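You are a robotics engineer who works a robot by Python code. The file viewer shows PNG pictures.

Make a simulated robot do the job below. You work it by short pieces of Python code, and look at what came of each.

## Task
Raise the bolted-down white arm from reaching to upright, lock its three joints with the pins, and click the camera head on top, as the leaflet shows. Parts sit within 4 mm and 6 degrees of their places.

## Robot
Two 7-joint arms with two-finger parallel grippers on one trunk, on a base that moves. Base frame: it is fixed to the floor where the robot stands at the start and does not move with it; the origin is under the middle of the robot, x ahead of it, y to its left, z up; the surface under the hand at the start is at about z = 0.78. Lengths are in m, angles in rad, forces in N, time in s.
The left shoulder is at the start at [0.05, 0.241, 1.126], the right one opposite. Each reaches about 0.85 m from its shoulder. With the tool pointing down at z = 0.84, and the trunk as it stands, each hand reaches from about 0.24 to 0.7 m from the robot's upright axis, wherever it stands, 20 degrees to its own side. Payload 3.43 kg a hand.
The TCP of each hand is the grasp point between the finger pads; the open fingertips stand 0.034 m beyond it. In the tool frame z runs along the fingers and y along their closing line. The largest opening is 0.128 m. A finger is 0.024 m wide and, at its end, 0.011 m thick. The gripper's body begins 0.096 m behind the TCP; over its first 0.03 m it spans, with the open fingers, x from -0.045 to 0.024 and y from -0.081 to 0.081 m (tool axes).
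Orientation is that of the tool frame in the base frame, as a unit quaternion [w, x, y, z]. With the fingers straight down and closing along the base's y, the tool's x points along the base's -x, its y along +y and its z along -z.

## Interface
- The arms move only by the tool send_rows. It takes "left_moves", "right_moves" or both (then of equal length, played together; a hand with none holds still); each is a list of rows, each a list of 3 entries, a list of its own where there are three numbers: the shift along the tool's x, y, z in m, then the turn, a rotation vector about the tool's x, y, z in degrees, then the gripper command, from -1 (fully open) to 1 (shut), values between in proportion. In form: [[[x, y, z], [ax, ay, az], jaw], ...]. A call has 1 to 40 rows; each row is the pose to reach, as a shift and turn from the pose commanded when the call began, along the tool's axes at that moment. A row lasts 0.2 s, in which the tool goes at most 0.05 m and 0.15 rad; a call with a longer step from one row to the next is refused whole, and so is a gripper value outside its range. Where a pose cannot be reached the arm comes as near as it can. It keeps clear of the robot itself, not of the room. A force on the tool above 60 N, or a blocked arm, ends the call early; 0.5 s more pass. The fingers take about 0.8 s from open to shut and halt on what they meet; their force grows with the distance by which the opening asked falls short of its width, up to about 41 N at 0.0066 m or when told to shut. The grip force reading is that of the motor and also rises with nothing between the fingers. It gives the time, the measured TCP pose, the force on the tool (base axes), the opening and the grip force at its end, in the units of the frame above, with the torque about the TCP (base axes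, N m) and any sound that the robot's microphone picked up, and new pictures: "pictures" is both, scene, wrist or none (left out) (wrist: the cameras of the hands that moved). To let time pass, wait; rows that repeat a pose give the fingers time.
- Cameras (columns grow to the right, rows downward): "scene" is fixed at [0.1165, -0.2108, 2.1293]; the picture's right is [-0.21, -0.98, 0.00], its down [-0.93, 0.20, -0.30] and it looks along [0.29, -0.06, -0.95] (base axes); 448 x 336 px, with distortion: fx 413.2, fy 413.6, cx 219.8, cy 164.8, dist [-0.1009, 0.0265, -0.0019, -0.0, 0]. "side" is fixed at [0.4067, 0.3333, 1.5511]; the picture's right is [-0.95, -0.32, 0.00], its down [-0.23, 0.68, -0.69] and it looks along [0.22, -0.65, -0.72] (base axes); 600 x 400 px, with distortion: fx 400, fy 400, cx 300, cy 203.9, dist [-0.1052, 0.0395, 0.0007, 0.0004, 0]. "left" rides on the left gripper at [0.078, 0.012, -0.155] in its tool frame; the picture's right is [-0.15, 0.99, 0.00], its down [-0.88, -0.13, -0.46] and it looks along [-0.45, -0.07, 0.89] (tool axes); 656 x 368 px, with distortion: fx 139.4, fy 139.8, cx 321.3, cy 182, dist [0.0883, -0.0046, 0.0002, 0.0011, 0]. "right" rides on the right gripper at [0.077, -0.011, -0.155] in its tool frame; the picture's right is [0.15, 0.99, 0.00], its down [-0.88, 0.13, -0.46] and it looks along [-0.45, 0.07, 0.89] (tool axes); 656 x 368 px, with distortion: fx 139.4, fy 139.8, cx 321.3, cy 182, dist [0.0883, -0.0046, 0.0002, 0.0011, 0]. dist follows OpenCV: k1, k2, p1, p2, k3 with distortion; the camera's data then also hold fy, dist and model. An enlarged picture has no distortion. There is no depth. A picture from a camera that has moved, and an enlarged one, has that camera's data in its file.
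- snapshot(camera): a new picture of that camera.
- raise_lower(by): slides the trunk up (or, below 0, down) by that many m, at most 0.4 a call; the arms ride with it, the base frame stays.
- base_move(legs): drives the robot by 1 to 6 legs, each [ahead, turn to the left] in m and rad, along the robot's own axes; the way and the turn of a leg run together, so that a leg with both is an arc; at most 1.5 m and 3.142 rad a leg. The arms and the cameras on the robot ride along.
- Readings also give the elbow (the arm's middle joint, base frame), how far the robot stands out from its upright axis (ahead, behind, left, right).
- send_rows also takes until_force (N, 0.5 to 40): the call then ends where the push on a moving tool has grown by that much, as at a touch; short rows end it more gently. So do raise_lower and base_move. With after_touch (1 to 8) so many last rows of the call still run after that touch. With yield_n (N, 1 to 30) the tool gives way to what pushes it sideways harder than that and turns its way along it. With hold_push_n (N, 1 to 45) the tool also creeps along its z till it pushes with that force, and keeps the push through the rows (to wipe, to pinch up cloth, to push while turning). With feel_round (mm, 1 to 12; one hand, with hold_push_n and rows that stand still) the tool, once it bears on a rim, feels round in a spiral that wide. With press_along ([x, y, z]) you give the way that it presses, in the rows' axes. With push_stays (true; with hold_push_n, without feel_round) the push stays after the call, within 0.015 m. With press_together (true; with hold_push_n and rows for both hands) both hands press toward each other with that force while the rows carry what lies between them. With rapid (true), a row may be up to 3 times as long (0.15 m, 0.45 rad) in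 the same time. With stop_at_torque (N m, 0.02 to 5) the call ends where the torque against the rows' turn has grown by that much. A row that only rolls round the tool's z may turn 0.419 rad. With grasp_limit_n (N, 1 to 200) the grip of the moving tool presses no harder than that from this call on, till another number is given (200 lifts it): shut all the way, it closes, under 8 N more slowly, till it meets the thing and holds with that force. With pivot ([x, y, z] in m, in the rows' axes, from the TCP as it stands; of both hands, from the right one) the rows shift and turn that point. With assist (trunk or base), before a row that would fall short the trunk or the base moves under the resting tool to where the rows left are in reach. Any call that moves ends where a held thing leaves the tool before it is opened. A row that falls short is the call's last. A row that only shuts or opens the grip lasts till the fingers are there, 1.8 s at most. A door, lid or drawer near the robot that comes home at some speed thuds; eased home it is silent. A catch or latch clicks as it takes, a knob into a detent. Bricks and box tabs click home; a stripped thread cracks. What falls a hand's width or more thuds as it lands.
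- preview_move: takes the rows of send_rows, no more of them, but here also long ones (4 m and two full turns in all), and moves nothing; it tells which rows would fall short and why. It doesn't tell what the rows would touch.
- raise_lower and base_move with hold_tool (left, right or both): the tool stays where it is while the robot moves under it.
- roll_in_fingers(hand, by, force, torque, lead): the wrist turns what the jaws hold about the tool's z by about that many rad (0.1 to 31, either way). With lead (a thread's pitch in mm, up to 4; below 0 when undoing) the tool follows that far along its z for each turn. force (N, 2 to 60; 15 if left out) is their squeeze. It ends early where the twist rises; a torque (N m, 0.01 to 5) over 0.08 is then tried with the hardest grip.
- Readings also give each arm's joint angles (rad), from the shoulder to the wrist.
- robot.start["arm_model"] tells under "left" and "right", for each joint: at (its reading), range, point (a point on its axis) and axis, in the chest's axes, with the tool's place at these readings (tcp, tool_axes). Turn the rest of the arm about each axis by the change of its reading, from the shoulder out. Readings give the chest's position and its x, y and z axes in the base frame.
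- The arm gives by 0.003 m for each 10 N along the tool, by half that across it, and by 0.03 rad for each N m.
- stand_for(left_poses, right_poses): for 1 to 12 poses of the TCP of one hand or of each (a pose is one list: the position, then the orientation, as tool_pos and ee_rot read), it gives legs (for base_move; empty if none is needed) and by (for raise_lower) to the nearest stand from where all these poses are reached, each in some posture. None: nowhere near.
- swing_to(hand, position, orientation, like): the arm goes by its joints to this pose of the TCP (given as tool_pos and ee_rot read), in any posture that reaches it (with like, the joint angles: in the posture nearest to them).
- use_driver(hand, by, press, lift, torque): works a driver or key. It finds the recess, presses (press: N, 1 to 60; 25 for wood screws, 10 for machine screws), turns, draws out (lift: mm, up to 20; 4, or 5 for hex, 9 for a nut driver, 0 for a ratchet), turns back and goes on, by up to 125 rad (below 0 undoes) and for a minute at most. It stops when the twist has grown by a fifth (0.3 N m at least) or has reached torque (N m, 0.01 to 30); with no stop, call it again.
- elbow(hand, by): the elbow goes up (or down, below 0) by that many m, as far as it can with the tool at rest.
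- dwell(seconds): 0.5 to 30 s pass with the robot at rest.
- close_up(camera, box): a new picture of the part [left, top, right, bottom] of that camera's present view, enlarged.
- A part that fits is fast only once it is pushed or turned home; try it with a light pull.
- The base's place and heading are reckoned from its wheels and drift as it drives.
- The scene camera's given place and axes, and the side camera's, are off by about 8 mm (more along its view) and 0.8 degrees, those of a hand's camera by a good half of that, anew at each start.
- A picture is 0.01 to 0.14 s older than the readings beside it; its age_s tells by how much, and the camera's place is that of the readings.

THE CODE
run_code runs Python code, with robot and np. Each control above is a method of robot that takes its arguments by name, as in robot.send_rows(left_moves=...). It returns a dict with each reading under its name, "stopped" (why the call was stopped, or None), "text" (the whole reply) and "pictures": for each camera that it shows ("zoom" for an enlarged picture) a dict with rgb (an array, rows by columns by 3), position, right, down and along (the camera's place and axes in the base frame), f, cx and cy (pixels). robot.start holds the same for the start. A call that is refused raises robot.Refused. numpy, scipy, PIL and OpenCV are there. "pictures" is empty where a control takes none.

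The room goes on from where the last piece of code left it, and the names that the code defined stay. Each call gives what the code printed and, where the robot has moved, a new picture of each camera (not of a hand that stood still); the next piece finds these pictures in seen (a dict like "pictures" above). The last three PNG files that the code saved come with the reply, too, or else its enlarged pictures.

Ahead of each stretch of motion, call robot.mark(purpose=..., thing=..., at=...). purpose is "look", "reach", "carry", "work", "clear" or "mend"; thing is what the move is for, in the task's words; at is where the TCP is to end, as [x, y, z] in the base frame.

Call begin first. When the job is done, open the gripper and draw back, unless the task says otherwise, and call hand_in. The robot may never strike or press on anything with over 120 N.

Request:
begin()

```text
The code runs in /workdir/runs/start0.
t: 0.0
left_tool_pos: [0.372, 0.02, 1.1431]
left_ee_rot: [0.001, 0.001, 1.0, 0.0]
left_force: [0.0, 0.1, -0.4]
left_torque: [0.01, -0.01, -0.01]
left_width: 0.1281
left_finger_force: 0.1
left_joint angles: [1.943, 0.206, -1.19, 1.541, -1.182, 2.011, -1.646]
left_elbow: [0.3318, 0.2847, 1.244]
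right_tool_pos: [0.3979, -0.315, 1.1627]
right_ee_rot: [0.0, 0.001, 1.0, 0.001]
right_force: [0.5, 0.6, -0.5]
right_torque: [0.02, 0.01, -0.03]
right_width: 0.1282
right_finger_force: 0.1
right_joint angles: [-0.398, 2.3, 0.838, 1.628, -0.871, 1.785, -2.557]
right_elbow: [0.1447, -0.4651, 1.3216]
trunk travel left (down, up): [-0.297, 0.104]
robot x, y, heading: [-0.001, -0.0, 0.0]
stands out: [0.445, 0.28, 0.351, 0.536]
chest position: [-0.0008, 0.0003, 1.1261]
chest axes: [[1.0, 0.0, 0.0], [0.0, 1.0, 0.0], [0.0, 0.0, 1.0]]
at 0 s; pictures: scene, right, left, side
```

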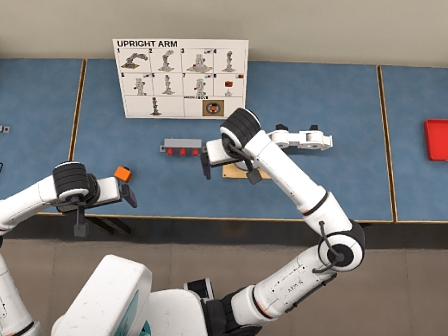

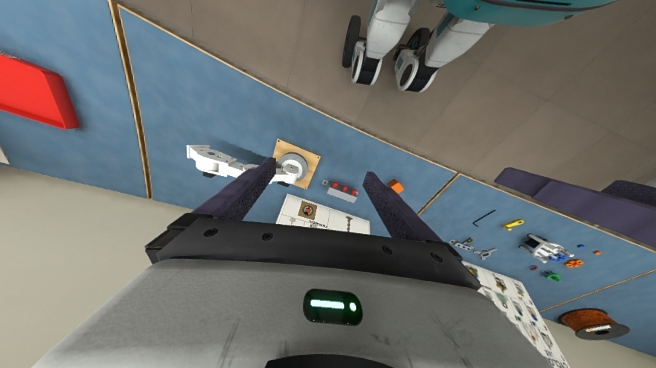

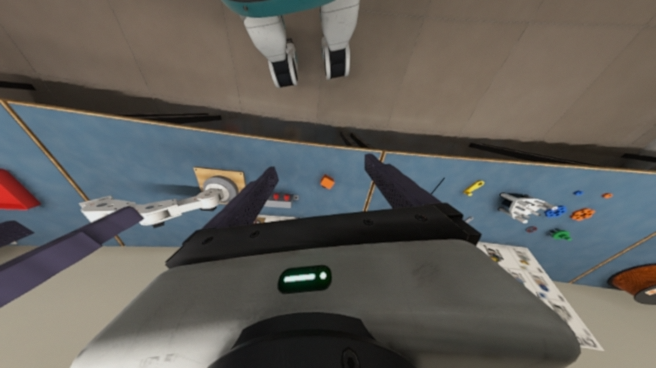

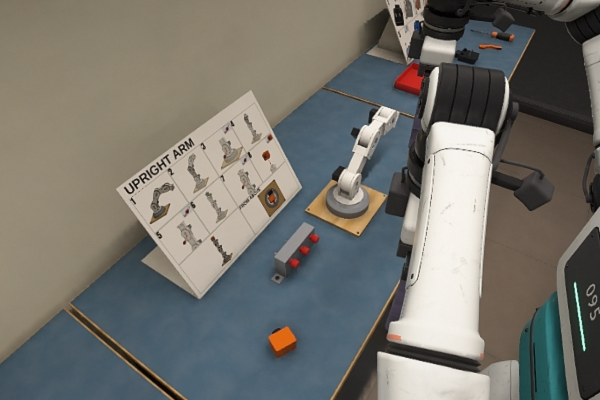

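```python
from PIL import Image
import cv2
def save(p,name,scale=1):
    im=Image.fromarray(p['rgb'] if isinstance(p,dict) else p)
    if scale!=1: im=im.resize((int(im.width*scale),int(im.height*scale)),Image.LANCZOS)
    im.save(name)
def zoom(cam,box,name=None,scale=1):
    r=robot.close_up(camera=cam,box=box); p=r['pictures']['zoom']
    if name: save(p,name,scale)
    return p
z1=zoom('scene',[108,33,254,125],'a.png')
print(z1['rgb'].shape,{k:v for k,v in z1.items() if k!='rgb'})
z2=zoom('side',[110,80,310,300],'b.png')
z3=zoom('side',[290,90,420,245],'c.png')
print(robot.start.keys())
print(robot.start['arm_model'])
print({k:{a:b for a,b in v.items() if a!='rgb'} for k,v in robot.start['pictures'].items()})
```

```text
(333, 448, 3) {'position': array([ 0.1165, -0.2108,  2.1293]), 'right': array([-0.2139, -0.9769,  0.    ]), 'down': array([-0.9329,  0.2043, -0.2965]), 'along': array([ 0.2897, -0.0634, -0.955 ]), 'f': 1249.1, 'cx': 343.5, 'cy': 428.6, 'age_s': 0.115}
dict_keys(['stopped', 'text', 't', 'left_tool_pos', 'left_ee_rot', 'left_force', 'left_torque', 'left_width', 'left_finger_force', 'left_joint angles', 'left_elbow', 'right_tool_pos', 'right_ee_rot', 'right_force', 'right_torque', 'right_width', 'right_finger_force', 'right_joint angles', 'right_elbow', 'trunk travel left (down, up)', 'robot x, y, heading', 'stands out', 'chest position', 'chest axes', 'pictures', 'arm_model'])
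{'left': {'at': [1.94325, 0.20595, -1.19014, 1.54165, -1.18089, 2.00992, -1.64602], 'range': [[-1.15192, 2.96706], [-0.40143, 2.56563], [-2.56563, 2.56563], [0.03491, 2.51327], [-2.86234, 2.86234], [-2.00713, 2.00713], [-3.00197, 3.00197]], 'point': [[0.05, 0.1768, 0.0], [0.05, 0.2412, 0.0], [0.1348, 0.2602, 0.0331], [0.3335, 0.2863, 0.1187], [0.3582, 0.2043, 0.1664], [0.3721, 0.0202, 0.2532], [0.3721, 0.0202, 0.1982]], 'axis': [[0.0, -1.0, 0.0], [-0.3639, 0.0, 0.9314], [-0.9118, -0.2044, -0.3562], [0.4086, -0.3636, -0.8372], [-0.0682, 0.9025, -0.4253], [0.9972, 0.0753, -0.0001], [0.0001, 0.0001, 1.0]], 'slides': [False, False, False, False, False, False, False], 'tcp': [0.3721, 0.0202, 0.0172], 'tool_axes': [[-1.0, -0.0001, 0.0001], [-0.0001, 1.0, -0.0001], [-0.0001, -0.0001, -1.0]]}, 'right': {'at': [-0.39863, 2.30122, 0.83723, 1.62909, -0.87005, 1.786, -2.55621], 'range': [[-1.15192, 2.96706], [-0.40143, 2.56563], [-2.56563, 2.56563], [0.03491, 2.51327], [-2.86234, 2.86234], [-2.00713, 2.00713], [-3.00197, 3.00197]], 'point': [[0.05, -0.1767, 0.0], [0.05, -0.2411, 0.0], [0.0741, -0.3104, 0.0572], [0.1469, -0.4622, 0.1956], [0.2313, -0.4248, 0.2287], [0.3976, -0.315, 0.2723], [0.3976, -0.3149, 0.2173]], 'axis': [[0.0, -1.0, 0.0], [-0.9216, 0.0, 0.3881], [0.2589, -0.7449, 0.6148], [-0.491, 0.4467, 0.7479], [0.8153, 0.5381, 0.2139], [-0.5512, 0.8344, 0.002], [-0.0008, 0.0019, -1.0]], 'slides': [False, False, False, False, False, False, False], 'tcp': [0.3975, -0.3146, 0.0363], 'tool_axes': [[-1.0, 0.0016, 0.0008], [0.0016, 1.0, 0.0019], [-0.0008, 0.0019, -1.0]]}}
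{'scene': {'position': array([ 0.1165, -0.2108,  2.1293]), 'right': array([-0.2139, -0.9769,  0.    ]), 'down': array([-0.9329,  0.2043, -0.2965]), 'along': array([ 0.2897, -0.0634, -0.955 ]), 'f': 413.2, 'cx': 219.8, 'cy': 164.8, 'fy': 413.6, 'dist': array([-0.1009,  0.0265, -0.0019, -0.    ,  0.    ]), 'model': 'radial', 'age_s': 0.115}, 'right': {'position': array([ 0.3187, -0.3261,  1.3182]), 'right': array([-0.1442,  0.9896,  0.001 ]), 'down': array([0.8815, 0.128 , 0.4546]), 'along': array([ 0.4497,  0.0664, -0.8907]), 'f': 139.4, 'cx': 321.3, 'cy': 182.0, 'fy': 139.8, 'dist': array([ 0.0883, -0.0046,  0.0002,  0.0011,  0.    ]), 'model': 'radial', 'age_s': 0.113}, 'left': {'position': array([0.295 , 0.0313, 1.2987]), 'right': array([ 1.462e-01,  9.892e-01, -2.000e-04]), 'down': array([ 0.8809, -0.1302,  0.4549]), 'along': array([ 0.45  , -0.0667, -0.8905]), 'f': 139.4, 'cx': 321.3, 'cy': 182.0, 'fy': 139.8, 'dist': array([ 0.0883, -0.0046,  0.0002,  0.0011,  0.    ]), 'model': 'radial', 'age_s': 0.109}, 'side': {'position': array([0.4067, 0.3333, 1.5511]), 'right': array([-0.9466, -0.3223,  0.    ]), 'down': array([-0.2328,  0.6837, -0.6916]), 'along': array([ 0.2229, -0.6547, -0.7222]), 'f': 400.0, 'cx': 300.0, 'cy': 203.9, 'fy': 400.0, 'dist': array([-0.1052,  0.0395,  0.0007,  0.0004,  0.    ]), 'model': 'radial', 'age_s': 0.122}}
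at 0 s; pictures: a.png, b.png, c.png
```

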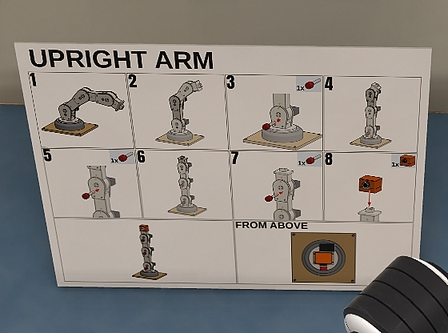

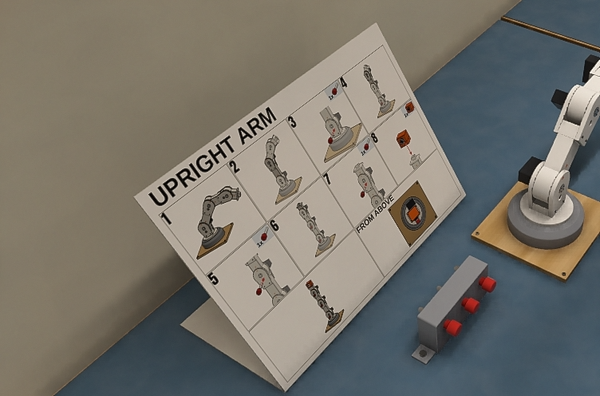

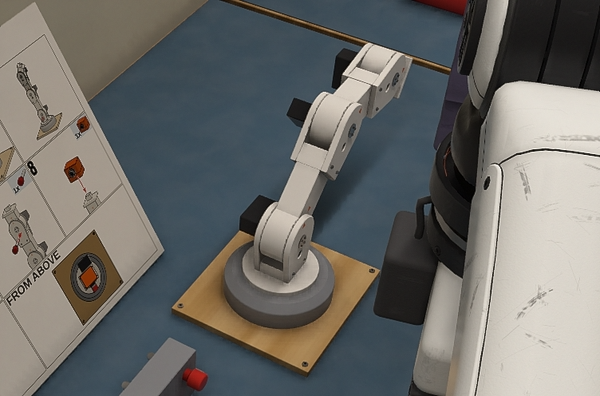

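```python
def tile(ps,name,cols=2,scale=1):
    ims=[p['rgb'] if isinstance(p,dict) else p for p in ps]
    h=max(i.shape[0] for i in ims); w=max(i.shape[1] for i in ims)
    rows=(len(ims)+cols-1)//cols
    out=np.zeros((rows*h,cols*w,3),np.uint8)
    for k,i in enumerate(ims):
        out[(k//cols)*h:(k//cols)*h+i.shape[0],(k%cols)*w:(k%cols)*w+i.shape[1]]=i
    save(out,name,scale)
ps=[zoom('scene',b) for b in ([114,46,152,74],[146,46,184,74],[179,46,217,74],[211,46,249,74])]
tile(ps,'a.png',2,1.5)
ps=[zoom('scene',b) for b in ([117,71,155,99],[148,71,186,99],[180,71,218,99],[211,71,249,99])]
tile(ps,'b.png',2,1.5)
ps=[zoom('scene',b) for b in ([137,93,175,121],[194,93,232,121])]
tile(ps,'c.png',2,1.5)
```

```text
at 0 s; pictures: a.png, b.png, c.png
```

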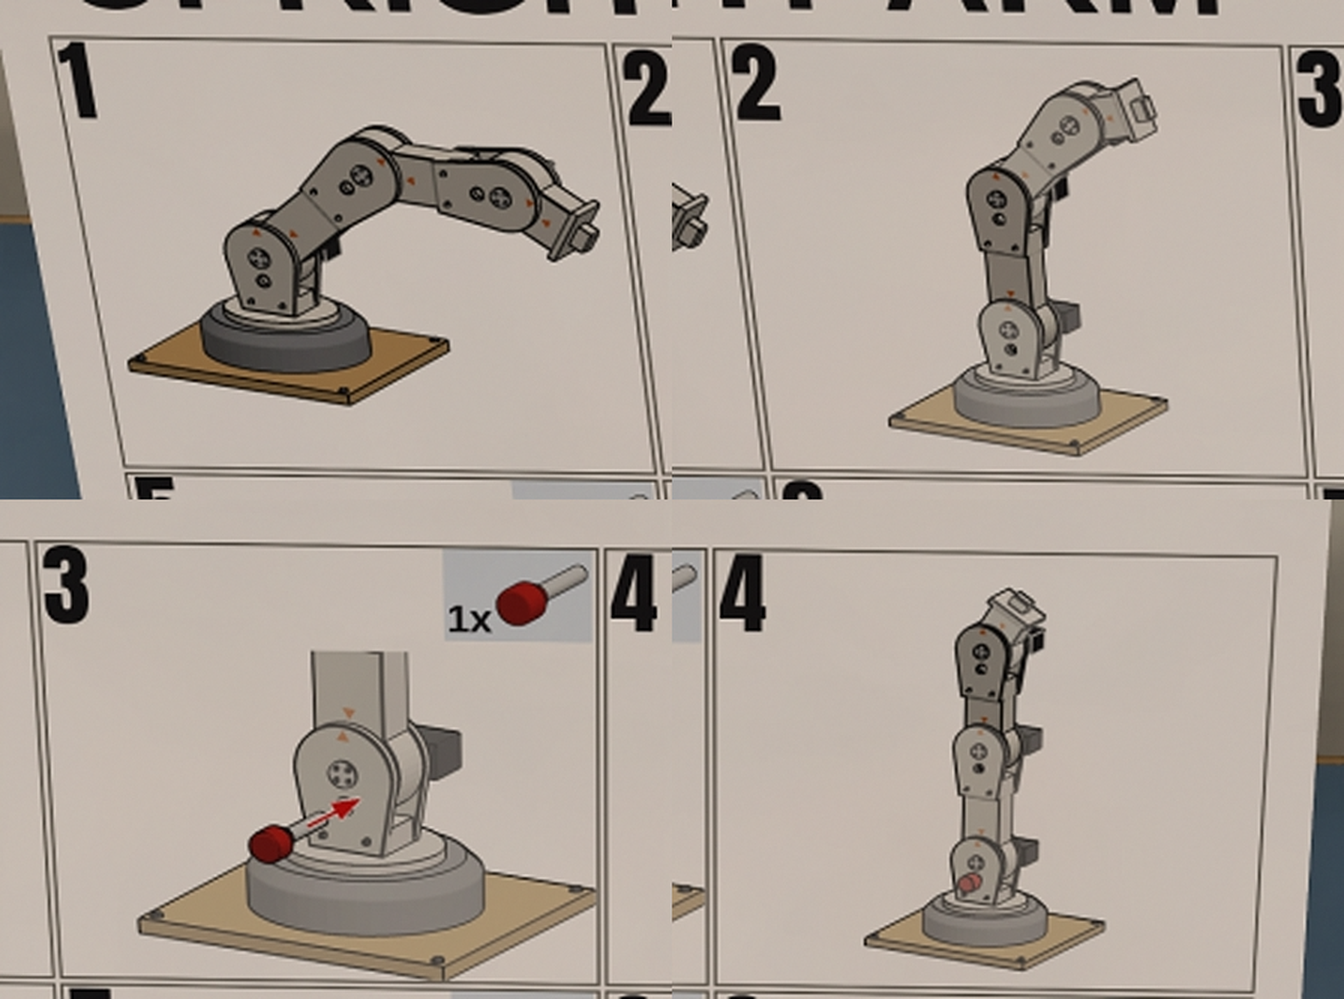

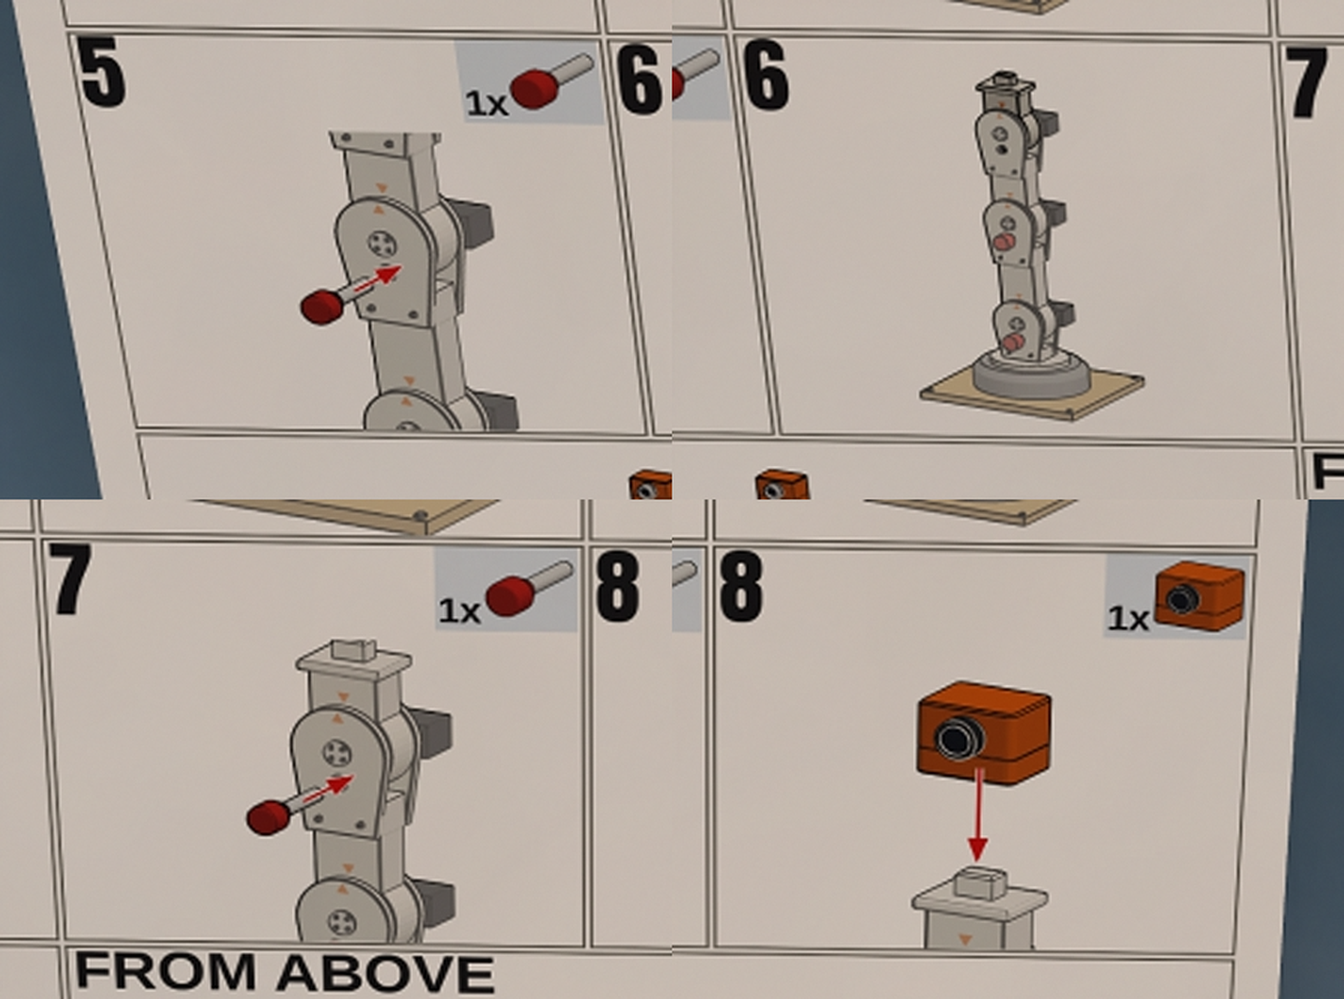

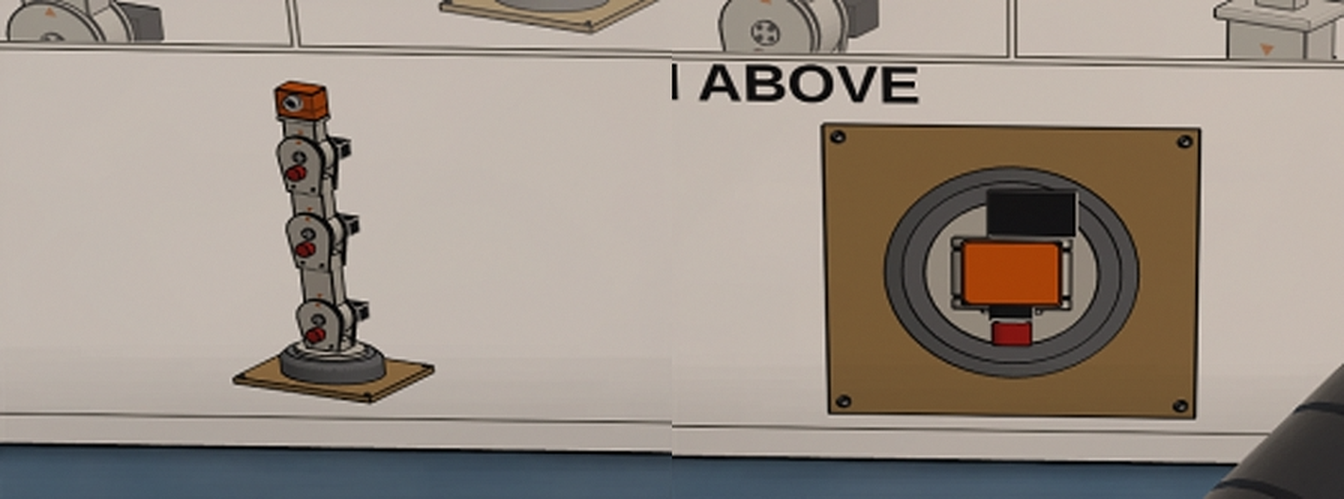

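```python
ps=[zoom('side',b) for b in ([300,165,400,232],[320,100,420,167],[260,217,360,284],[245,315,335,375])]
tile(ps,'a.png',2,1.3)
ps2=[zoom('scene',b) for b in ([262,110,337,166],[215,135,290,191],[150,120,225,176],[95,150,155,195])]
tile(ps2,'b.png',2,1.6)
ps3=[zoom('right',b) for b in ([180,125,290,187],[255,132,365,194])]+[zoom('left',b) for b in ([70,170,180,232],[155,160,265,222],[250,160,360,222])]+[zoom('right',[315,155,425,217])]
tile(ps3,'c.png',2,1.2)
```

```text
at 0 s; pictures: a.png, b.png, c.png
```

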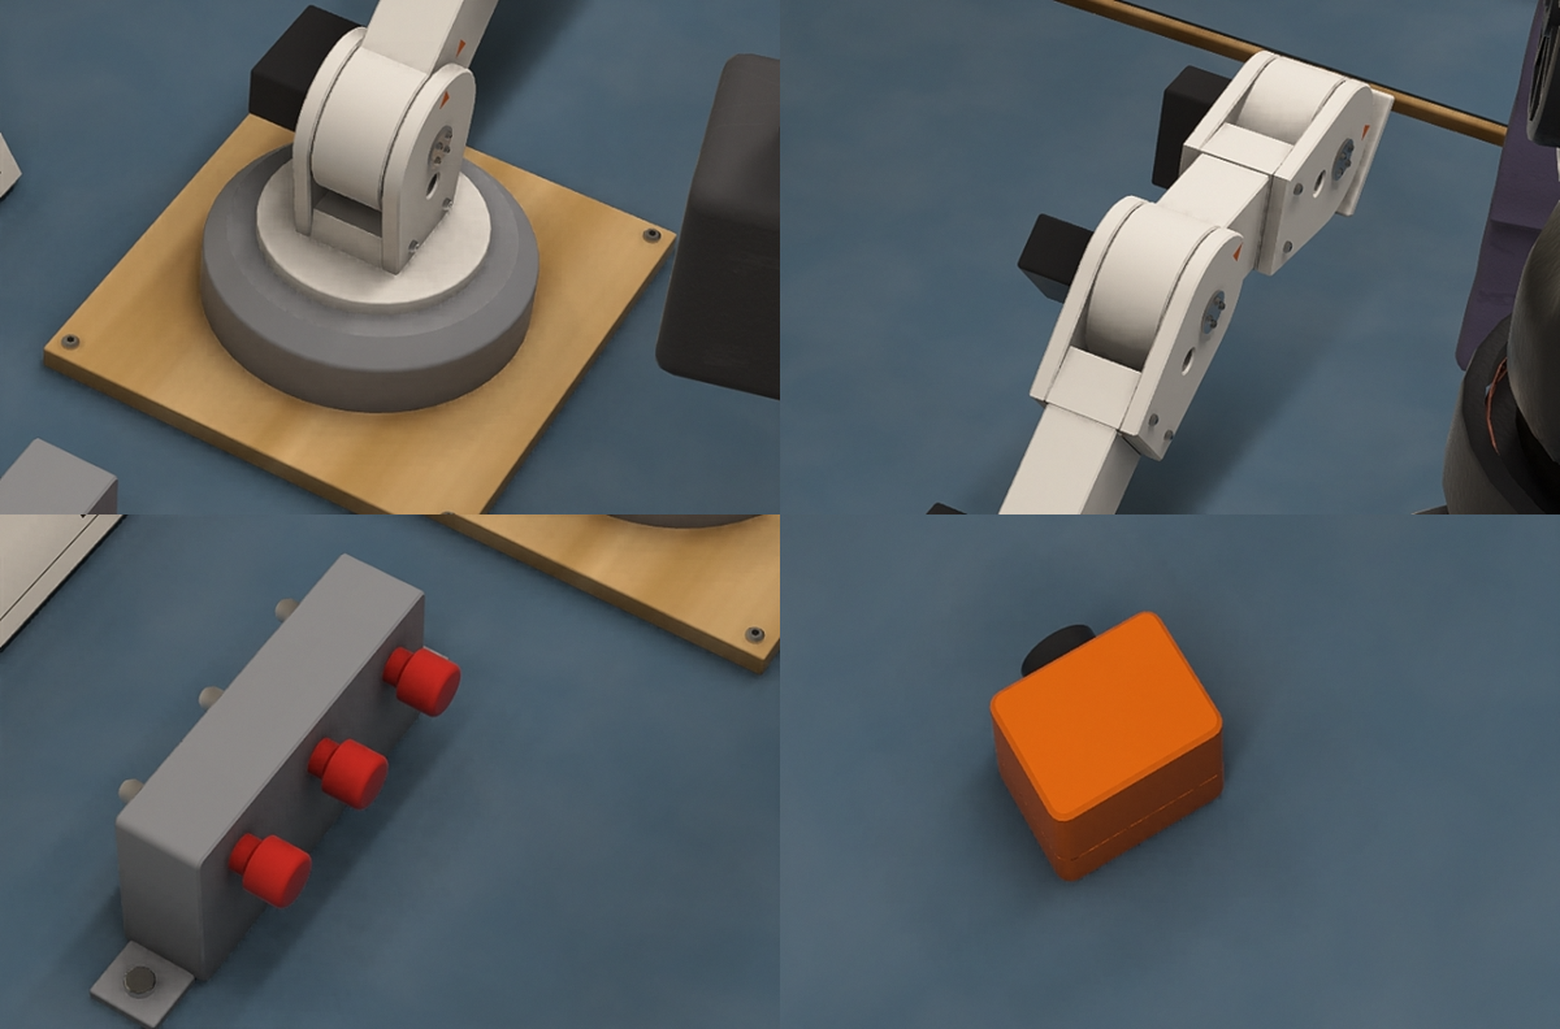

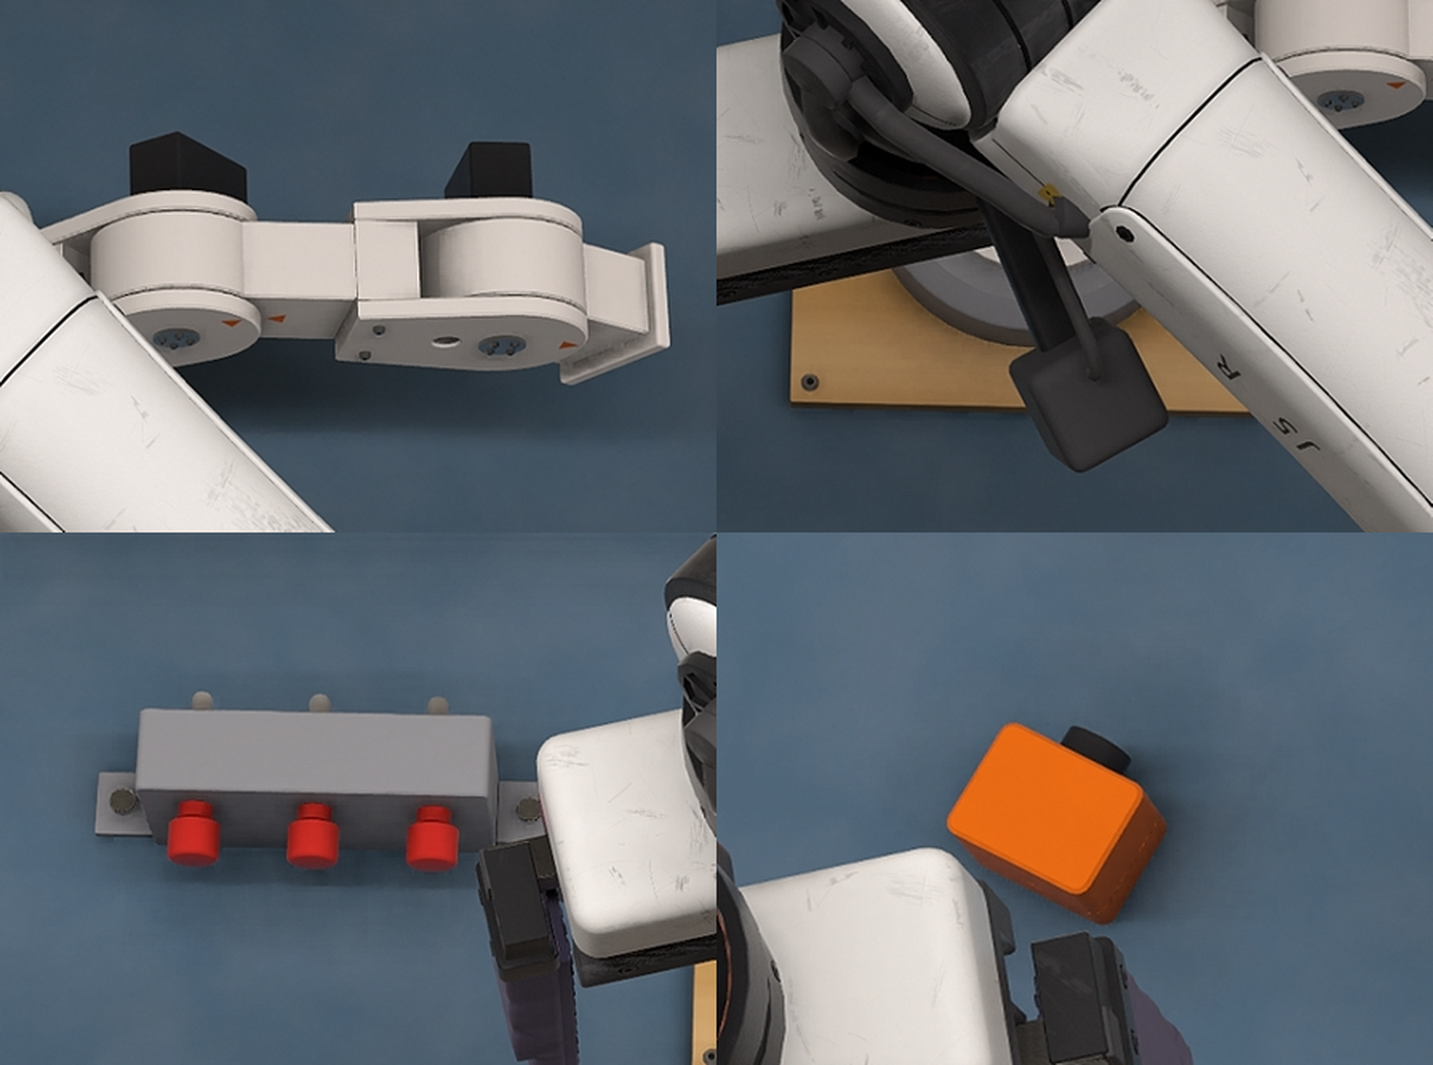

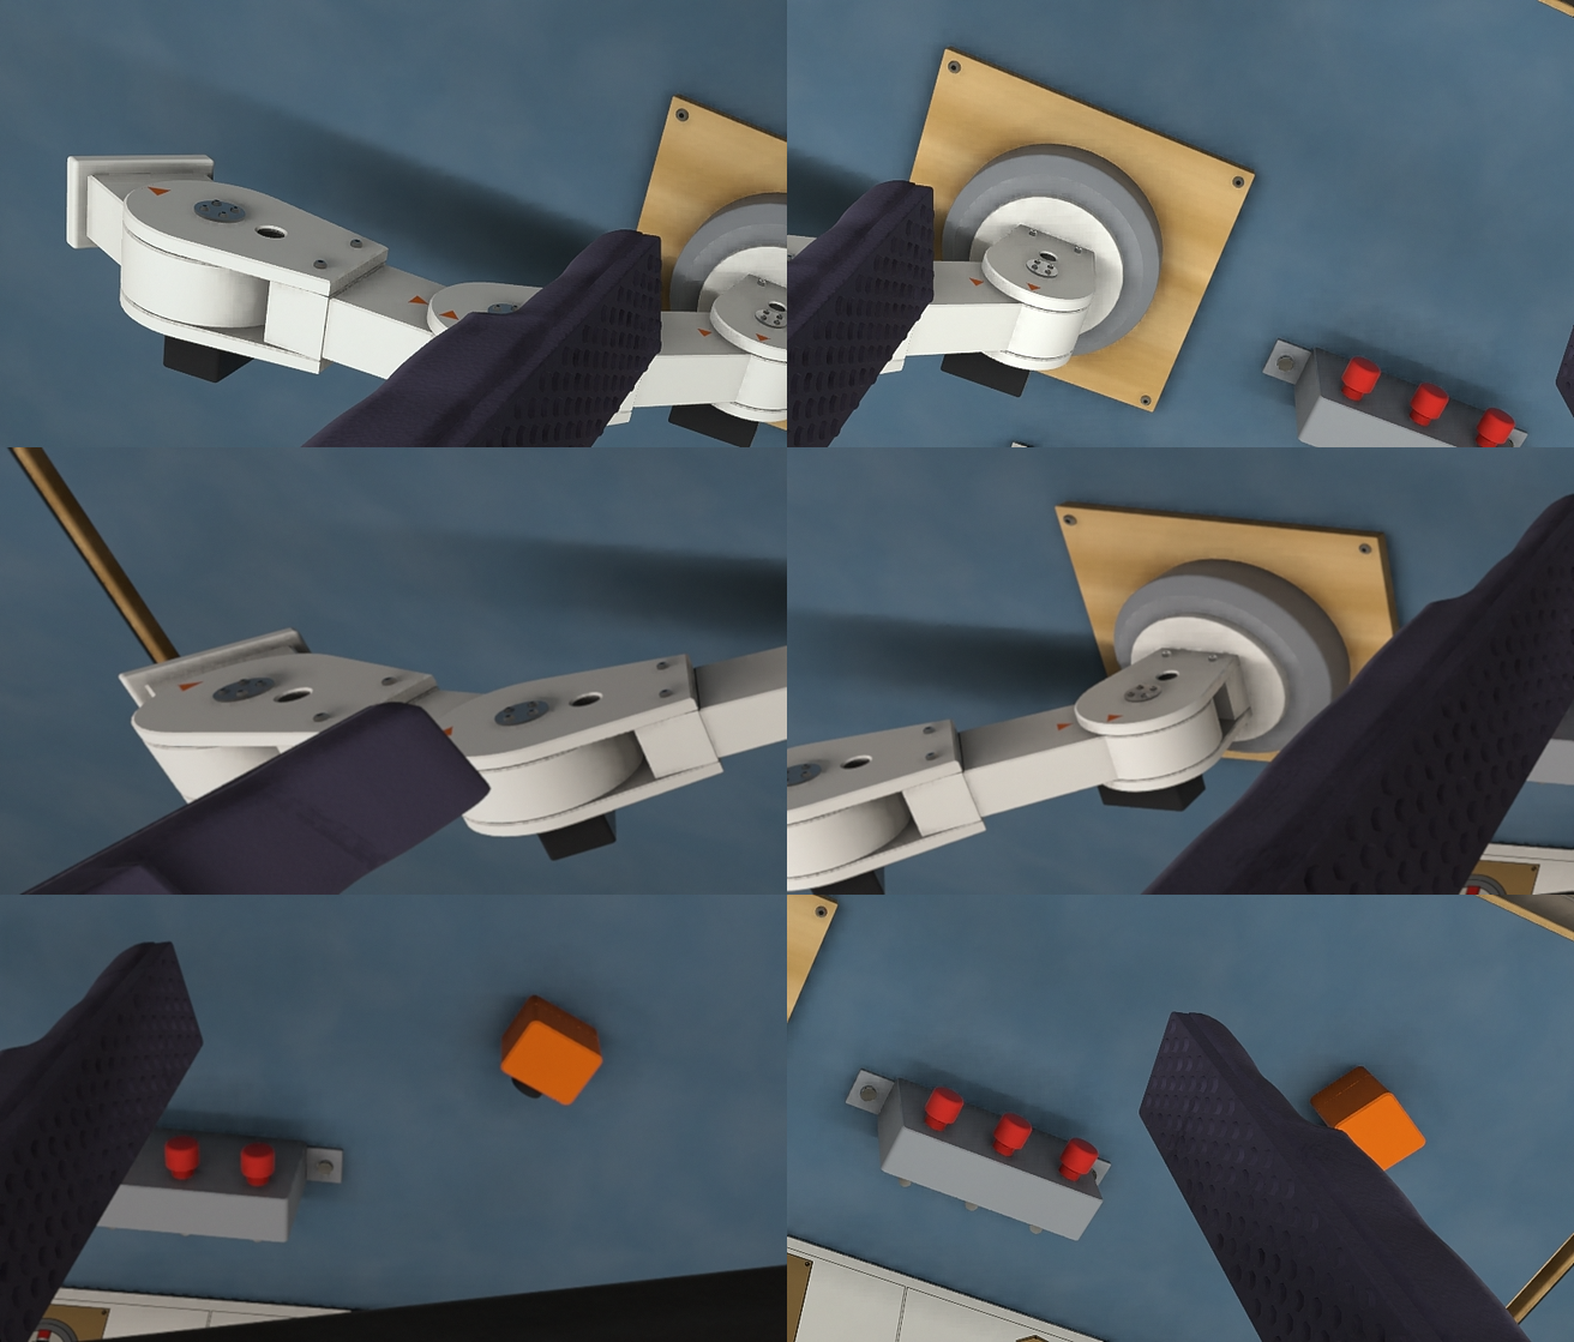

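```python
from scipy.spatial.transform import Rotation as Rot
from scipy.optimize import least_squares
np.set_printoptions(precision=4,suppress=True,linewidth=150)
def camR(p):
    R=np.array([p['right'],p['down'],p['along']]).T
    U,_,Vt=np.linalg.svd(R); return U@Vt
OBS=[]
def add(name,cam,p,u,v,sig=1.0):
    OBS.append(dict(name=name,cam=cam,R=camR(p),t=np.array(p['position']),xy=np.array([(u-p['cx'])/p['f'],(v-p['cy'])/p['f']]),sig=sig/p['f']))
def addt(name,cams,pl,scale,X,Y,cols=2,sig=1.0):
    h=max(i['rgb'].shape[0] for i in pl); w=max(i['rgb'].shape[1] for i in pl)
    x=(X+.5)/scale-.5;y=(Y+.5)/scale-.5
    k=int(y//h)*cols+int(x//w)
    add(name,cams if isinstance(cams,str) else cams[k],pl[k],x%w,y%h,sig)
for p in ps+ps2+ps3: print(p['rgb'].shape,p['f'],p['cx'],p['cy'])
A=dict(SFL=(755,633),SFR=(653,233),SBL=(70,340),RL=(140,979),H1=(441,146),H2=(1215,311),H3=(1345,158),P1=(433,184),P2=(1188,361),P3=(1320,184),T1a=(445,100),T1b=(461,47),T2a=(1237,253),T3a=(1365,131))
for n,(x,y) in A.items(): addt(n,'side',ps,1.3,x,y)
B=dict(SFL=(810,381),RL=(122,801),RR=(528,809),H2=(175,339),H3=(502,345),P3=(445,341),T2a=(231,323),T2b=(279,319),T3a=(567,345))
for n,(x,y) in B.items(): addt(n,'scene',ps2,1.6,x,y)
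c3=['right','right','left','left','left','right']
C=[('SFL',1238,182),('SFL',1365,548),('SFR',953,67),('SFR',1069,519),('SBL',1146,400),('RL',326,1166),('RR',1286,363),('RR',868,1093),('H1',1042,267),('H1',1143,693),('H2',521,713),('H3',220,210),('H3',244,688),('P1',1049,255),('P1',1168,676),('P2',585,699),('P2',857,762),('P3',271,232),('P3',294,694),('T1a',1033,287),('T1a',1113,718),('T1b',976,282),('T1b',1063,726),('T2a',450,315),('T2b',416,299),('T3a',159,191),('T3a',189,686)]
for n,x,y in C: addt(n,c3,ps3,1.2,x,y)
CAMS=['scene','side','left','right']
PRI={'scene':(0.008,0.8),'side':(0.008,0.8),'left':(0.004,0.45),'right':(0.004,0.45)}
CAL={c:np.zeros(6) for c in CAMS}
def corr(cam,R,t,cal=None):
    d=(cal or CAL)[cam]
    return R@Rot.from_rotvec(d[3:]).as_matrix(), t+R@d[:3]
def tri(obs):
    M=np.zeros((3,3));b=np.zeros(3)
    for o in obs:
        R,t=corr(o['cam'],o['R'],o['t']); d=R@np.r_[o['xy'],1];d/=np.linalg.norm(d)
        Q=np.eye(3)-np.outer(d,d);M+=Q;b+=Q@t
    return np.linalg.solve(M,b)
def bundle(verbose=True):
    global PT
    names=sorted({o['name'] for o in OBS if sum(q['name']==o['name'] for q in OBS)>1})
    ob=[o for o in OBS if o['name'] in names]
    x0=np.concatenate([CAL[c] for c in CAMS]+[tri([o for o in ob if o['name']==n]) for n in names])
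    def res(x):
        cal={c:x[6*i:6*i+6] for i,c in enumerate(CAMS)};P=dict(zip(names,x[24:].reshape(-1,3)))
        r=[]
        for o in ob:
            R,t=corr(o['cam'],o['R'],o['t'],cal);q=R.T@(P[o['name']]-t);r+=list((q[:2]/q[2]-o['xy'])/o['sig'])
        for c in CAMS: r+=list(cal[c][:3]/PRI[c][0]*1.5)+list(cal[c][3:]/np.radians(PRI[c][1])*1.5)
        return np.array(r)
    s=least_squares(res,x0,x_scale=0.001)
    for i,c in enumerate(CAMS): CAL[c]=s.x[6*i:6*i+6]
    PT=dict(zip(names,s.x[24:].reshape(-1,3)))
    if verbose:
        for c in CAMS: print(c,CAL[c][:3]*1000,np.degrees(CAL[c][3:]))
        for n in names: print(n,PT[n],[ (o['cam'],np.round(s.fun[2*i:2*i+2],1).tolist()) for i,o in enumerate(ob) if o['name']==n])
bundle()
```

```text
(396, 600, 3) 2346.8 4.4 229.9
(396, 600, 3) 2304.6 -109.1 608.8
(396, 600, 3) 2343.8 240.7 -76.7
(396, 600, 3) 2528.9 364.7 -707.9
(333, 448, 3) 2434.6 -249.0 325.0
(333, 448, 3) 2449.6 29.2 176.9
(333, 448, 3) 2449.6 416.0 265.8
(333, 448, 3) 3030.4 924.5 108.7
(373, 656, 3) 854.8 826.5 342.7
(373, 656, 3) 844.1 394.1 299.7
(373, 656, 3) 907.5 1448.9 72.8
(373, 656, 3) 855.9 963.6 132.9
(373, 656, 3) 844.8 423.4 132.9
(373, 656, 3) 845.6 46.4 162.5
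scene [-0.407   0.3406  0.9968] [-0.1927  0.3446  0.5528]
side [-0.2366 -3.5505 -2.9186] [-0.0302 -0.103  -0.1718]
left [ 0.3631  1.8802 -0.1877] [-0.2356 -0.0509 -0.2982]
right [ 0.1324 -2.4122  0.9023] [ 0.1431  0.0561 -0.0225]
H1 [ 0.5086 -0.4022  0.8673] [('side', [0.0, 0.1]), ('right', [-0.0, 0.6]), ('left', [-0.2, -0.5])]
H2 [ 0.4871 -0.4885  0.9475] [('side', [-0.4, 0.1]), ('scene', [-0.2, -0.1]), ('left', [-0.3, -0.3])]
H3 [ 0.4613 -0.5907  0.9469] [('side', [-0.3, 1.0]), ('scene', [0.1, 0.7]), ('right', [-0.2, 0.4]), ('left', [-0.4, 0.5])]
P1 [ 0.5094 -0.4021  0.8497] [('side', [0.1, 0.2]), ('right', [-0.1, 0.7]), ('left', [-0.3, -0.5])]
P2 [ 0.4918 -0.477   0.9341] [('side', [0.1, -0.3]), ('left', [0.8, 0.0]), ('left', [-0.6, -0.1])]
P3 [ 0.467  -0.5735  0.9466] [('side', [-0.1, -0.2]), ('scene', [0.4, 0.4]), ('right', [0.4, -0.4]), ('left', [0.1, 0.6])]
RL [ 0.6195 -0.128   0.7852] [('side', [0.2, 0.3]), ('scene', [0.4, 0.1]), ('left', [0.2, 0.8])]
RR [ 0.5848 -0.2709  0.7819] [('scene', [0.0, -0.0]), ('right', [-0.3, -0.2]), ('right', [0.3, 0.2])]
SBL [ 0.6183 -0.35    0.7884] [('side', [0.0, 0.0]), ('right', [-0.0, 0.1])]
SFL [ 0.477  -0.3141  0.7899] [('side', [0.0, 0.1]), ('scene', [-0.3, -0.1]), ('right', [-0.3, -0.3]), ('left', [-0.1, 0.3])]
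SFR [ 0.4385 -0.4652  0.7898] [('side', [-0.1, 0.5]), ('right', [0.0, -0.1]), ('left', [-0.5, 0.4])]
T1a [ 0.5096 -0.4021  0.8881] [('side', [-0.2, -1.0]), ('right', [0.2, -0.4]), ('left', [0.6, -0.7])]
T1b [ 0.5104 -0.4277  0.889 ] [('side', [-0.2, -0.6]), ('right', [0.2, -0.5]), ('left', [0.3, -0.1])]
T2a [ 0.4845 -0.5042  0.9607] [('side', [0.2, 0.2]), ('scene', [-0.4, -0.6]), ('right', [-0.2, -0.4])]
T2b [ 0.4863 -0.5232  0.9469] [('scene', [-0.0, -0.0]), ('right', [-0.0, -0.0])]
T3a [ 0.4572 -0.6114  0.9467] [('side', [0.7, -0.4]), ('scene', [0.1, -0.3]), ('right', [0.0, 0.2]), ('left', [0.4, -0.2])]
at 0 s; pictures: none, as the robot has not moved
```

```python
A=dict(K1=(293,886),K2=(371,789),K3=(446,696))
for n,(x,y) in A.items(): addt(n,'side',ps,1.3,x,y,sig=2)
B=dict(K1=(193,858),K2=(313,861),K3=(432,863))
for n,(x,y) in B.items(): addt(n,'scene',ps2,1.6,x,y,sig=2)
bundle(False)
def setframe():
    global ex,ey,ez,O,RW
    a=PT['SFL']-PT['SFR'];b=PT['SBL']-PT['SFL']
    yaw=np.mean([np.arctan2(a[1],a[0])-np.pi/2,np.arctan2(b[1],b[0])])
    ex=np.array([np.cos(yaw),np.sin(yaw),0]);ez=np.array([0,0,1.]);ey=np.cross(ez,ex)
    O=(PT['SBL']+PT['SFR'])/2;O[2]=0;RW=np.array([ex,ey,ez]).T
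    print('yaw',np.degrees(yaw),O)
setframe()
toW=lambda p:(np.array(p)-O)@RW
toB=lambda w:np.array(w)@RW.T+O
for n in PT: print(n,toW(PT[n])*1000)
def ray(cam,p,u,v):
    R,t=corr(cam,camR(p),np.array(p['position']));d=R@np.array([(u-p['cx'])/p['f'],(v-p['cy'])/p['f'],1]);return t,d/np.linalg.norm(d)
def hit(cam,p,u,v,ax,val):
    t,d=ray(cam,p,u,v);t=toW(t);d=d@RW;return t+d*(val-t[ax])/d[ax]
def hitt(cams,pl,scale,X,Y,ax,val,cols=2):
    h=max(i['rgb'].shape[0] for i in pl); w=max(i['rgb'].shape[1] for i in pl)
    x=(X+.5)/scale-.5;y=(Y+.5)/scale-.5;k=int(y//h)*cols+int(x//w)
    return hit(cams if isinstance(cams,str) else cams[k],pl[k],x%w,y%h,ax,val)
def proj(cam,p,P):
    R,t=corr(cam,camR(p),np.array(p['position']));q=(np.atleast_2d(P)-t)@R
    x=q[:,0]/q[:,2];y=q[:,1]/q[:,2]
    if 'dist' in p:
        k1,k2,p1,p2,k3=p['dist'];r2=x*x+y*y;s=1+k1*r2+k2*r2**2+k3*r2**3
        x,y=x*s+2*p1*x*y+p2*(r2+2*x*x),y*s+p1*(r2+2*y*y)+2*p2*x*y
    return np.c_[x*p['f']+p['cx'],y*p.get('fy',p['f'])+p['cy']]
def zat(cam,P,mag=6):
    p=robot.snapshot(camera=cam)['pictures'][cam];H,W=p['rgb'].shape[:2]
    u,v=proj(cam,p,P)[0];w=W/mag;h=H/mag
    l=int(np.clip(u-w/2,0,W-w));t=int(np.clip(v-h/2,0,H-h))
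    return zoom(cam,[l,t,int(l+w),int(t+h)])
def rect(cam,p,c,a,b,ha,hb,res=0.0002):
    # picture resampled on the plane through c with axes a (right), b (up)
    s=np.arange(-ha,ha,res);t=np.arange(hb,-hb,-res);S,T=np.meshgrid(s,t)
    P=c+S.reshape(-1,1)*a+T.reshape(-1,1)*b
    uv=proj(cam,p,P).astype(np.float32)
    return cv2.remap(p['rgb'],uv[:,0].reshape(S.shape),uv[:,1].reshape(S.shape),cv2.INTER_CUBIC)
def grid(im,ha,hb,res=0.0002,step=0.01):
    im=im.copy();ov=im.copy()
    for k in range(-int(ha/step),int(ha/step)+1):
        x=int(round((k*step+ha)/res));cv2.line(ov,(x,0),(x,im.shape[0]),(0,255,0) if k else (255,0,255),1);cv2.putText(im,str(round(k*step*1000)),(x+2,12),0,0.4,(255,255,0),1)
    for k in range(-int(hb/step),int(hb/step)+1):
        y=int(round((hb-k*step)/res));cv2.line(ov,(0,y),(im.shape[1],y),(0,255,0) if k else (255,0,255),1);cv2.putText(im,str(round(k*step*1000)),(2,y-2),0,0.4,(255,255,0),1)
    return cv2.addWeighted(im,0.7,ov,0.3,0)
c=PT['H3']+0.001*ex
ims=[]
for cam in ['scene','right','left','side']:
    p=zat(cam,c);ims.append(grid(rect(cam,p,c,-ey,ez,0.08,0.05),0.08,0.05))
tile(ims,'a.png')
# head corners
for n,(a,b) in dict(c1=((989,700),(1008,719)),c2=((1151,606),(1148,786)),c3=((1227,727),(1084,900)),c4=((1059,826),(943,830))).items():
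    addt(n,'side',ps,1.3,*a);addt(n,'scene',ps2,1.6,*b);print(n,tri(OBS[-2:]));del OBS[-2:]
for n,(a,b) in dict(rk1=((200,865),(136,788)),rk2=((425,594),(498,794)),rk3=((117,821),(140,709)),rk4=((344,552),(491,716)),tip1=((119,788),(202,691)),tip3=((276,606),(437,696)),f2a=((1278,176),(359,310)),f2b=((1183,146),(355,203)),b2=((1268,177),(355,300)),pl3=((1394,96),(670,346))).items():
    addt(n,'side',ps,1.3,*a);addt(n,'scene',ps2,1.6,*b);print(n,toW(tri(OBS[-2:]))*1000);del OBS[-2:]
```

```text
yaw -14.285338524474007 [ 0.5283 -0.4076  0.    ]
H1 [-20.4744   0.4299 867.2889]
H2 [-20.0399 -88.5423 947.4646]
H3 [ -19.773  -193.9856  946.8956]
K1 [-14.2465 261.7723 821.7185]
K2 [-14.2281 219.6273 821.2787]
K3 [-14.5657 177.7243 822.0312]
P1 [-19.7229   0.7174 849.6849]
P2 [-18.3117 -76.2777 934.0858]
P3 [ -18.5659 -175.9111  946.6105]
RL [ 19.2745 293.4217 785.2187]
RR [ 20.7989 146.4177 782.15  ]
SBL [ 72.885   78.0008 788.4567]
SFL [-72.8721  77.9888 789.913 ]
SFR [-72.885  -78.0008 789.8518]
T1a [-19.5293   0.7127 888.0738]
T1b [-12.4525 -23.9194 888.9598]
T2a [ -18.6816 -104.3719  960.6864]
T2b [ -12.2376 -122.3666  946.9579]
T3a [ -18.6748 -214.9813  946.6668]
c1 [0.5795 0.024  0.8146]
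c2 [ 0.5517 -0.0112  0.8135]
c3 [0.5237 0.0116 0.8131]
c4 [0.5523 0.0468 0.8139]
rk1 [  4.9838 280.7423 839.7091]
rk2 [  7.7113 154.8971 833.4974]
rk3 [ 34.1062 281.1515 839.5903]
rk4 [ 35.1991 158.1602 838.7941]
tip1 [ 47.7797 261.9875 823.5945]
tip3 [ 47.4661 178.3356 824.7701]
f2a [ -14.7245 -144.4378  966.0224]
f2b [  21.4457 -144.634   964.8883]
b2 [ -11.345  -143.4746  965.0847]
pl3 [ -15.8552 -249.8016  940.7273]
at 0 s; pictures: a.png
```

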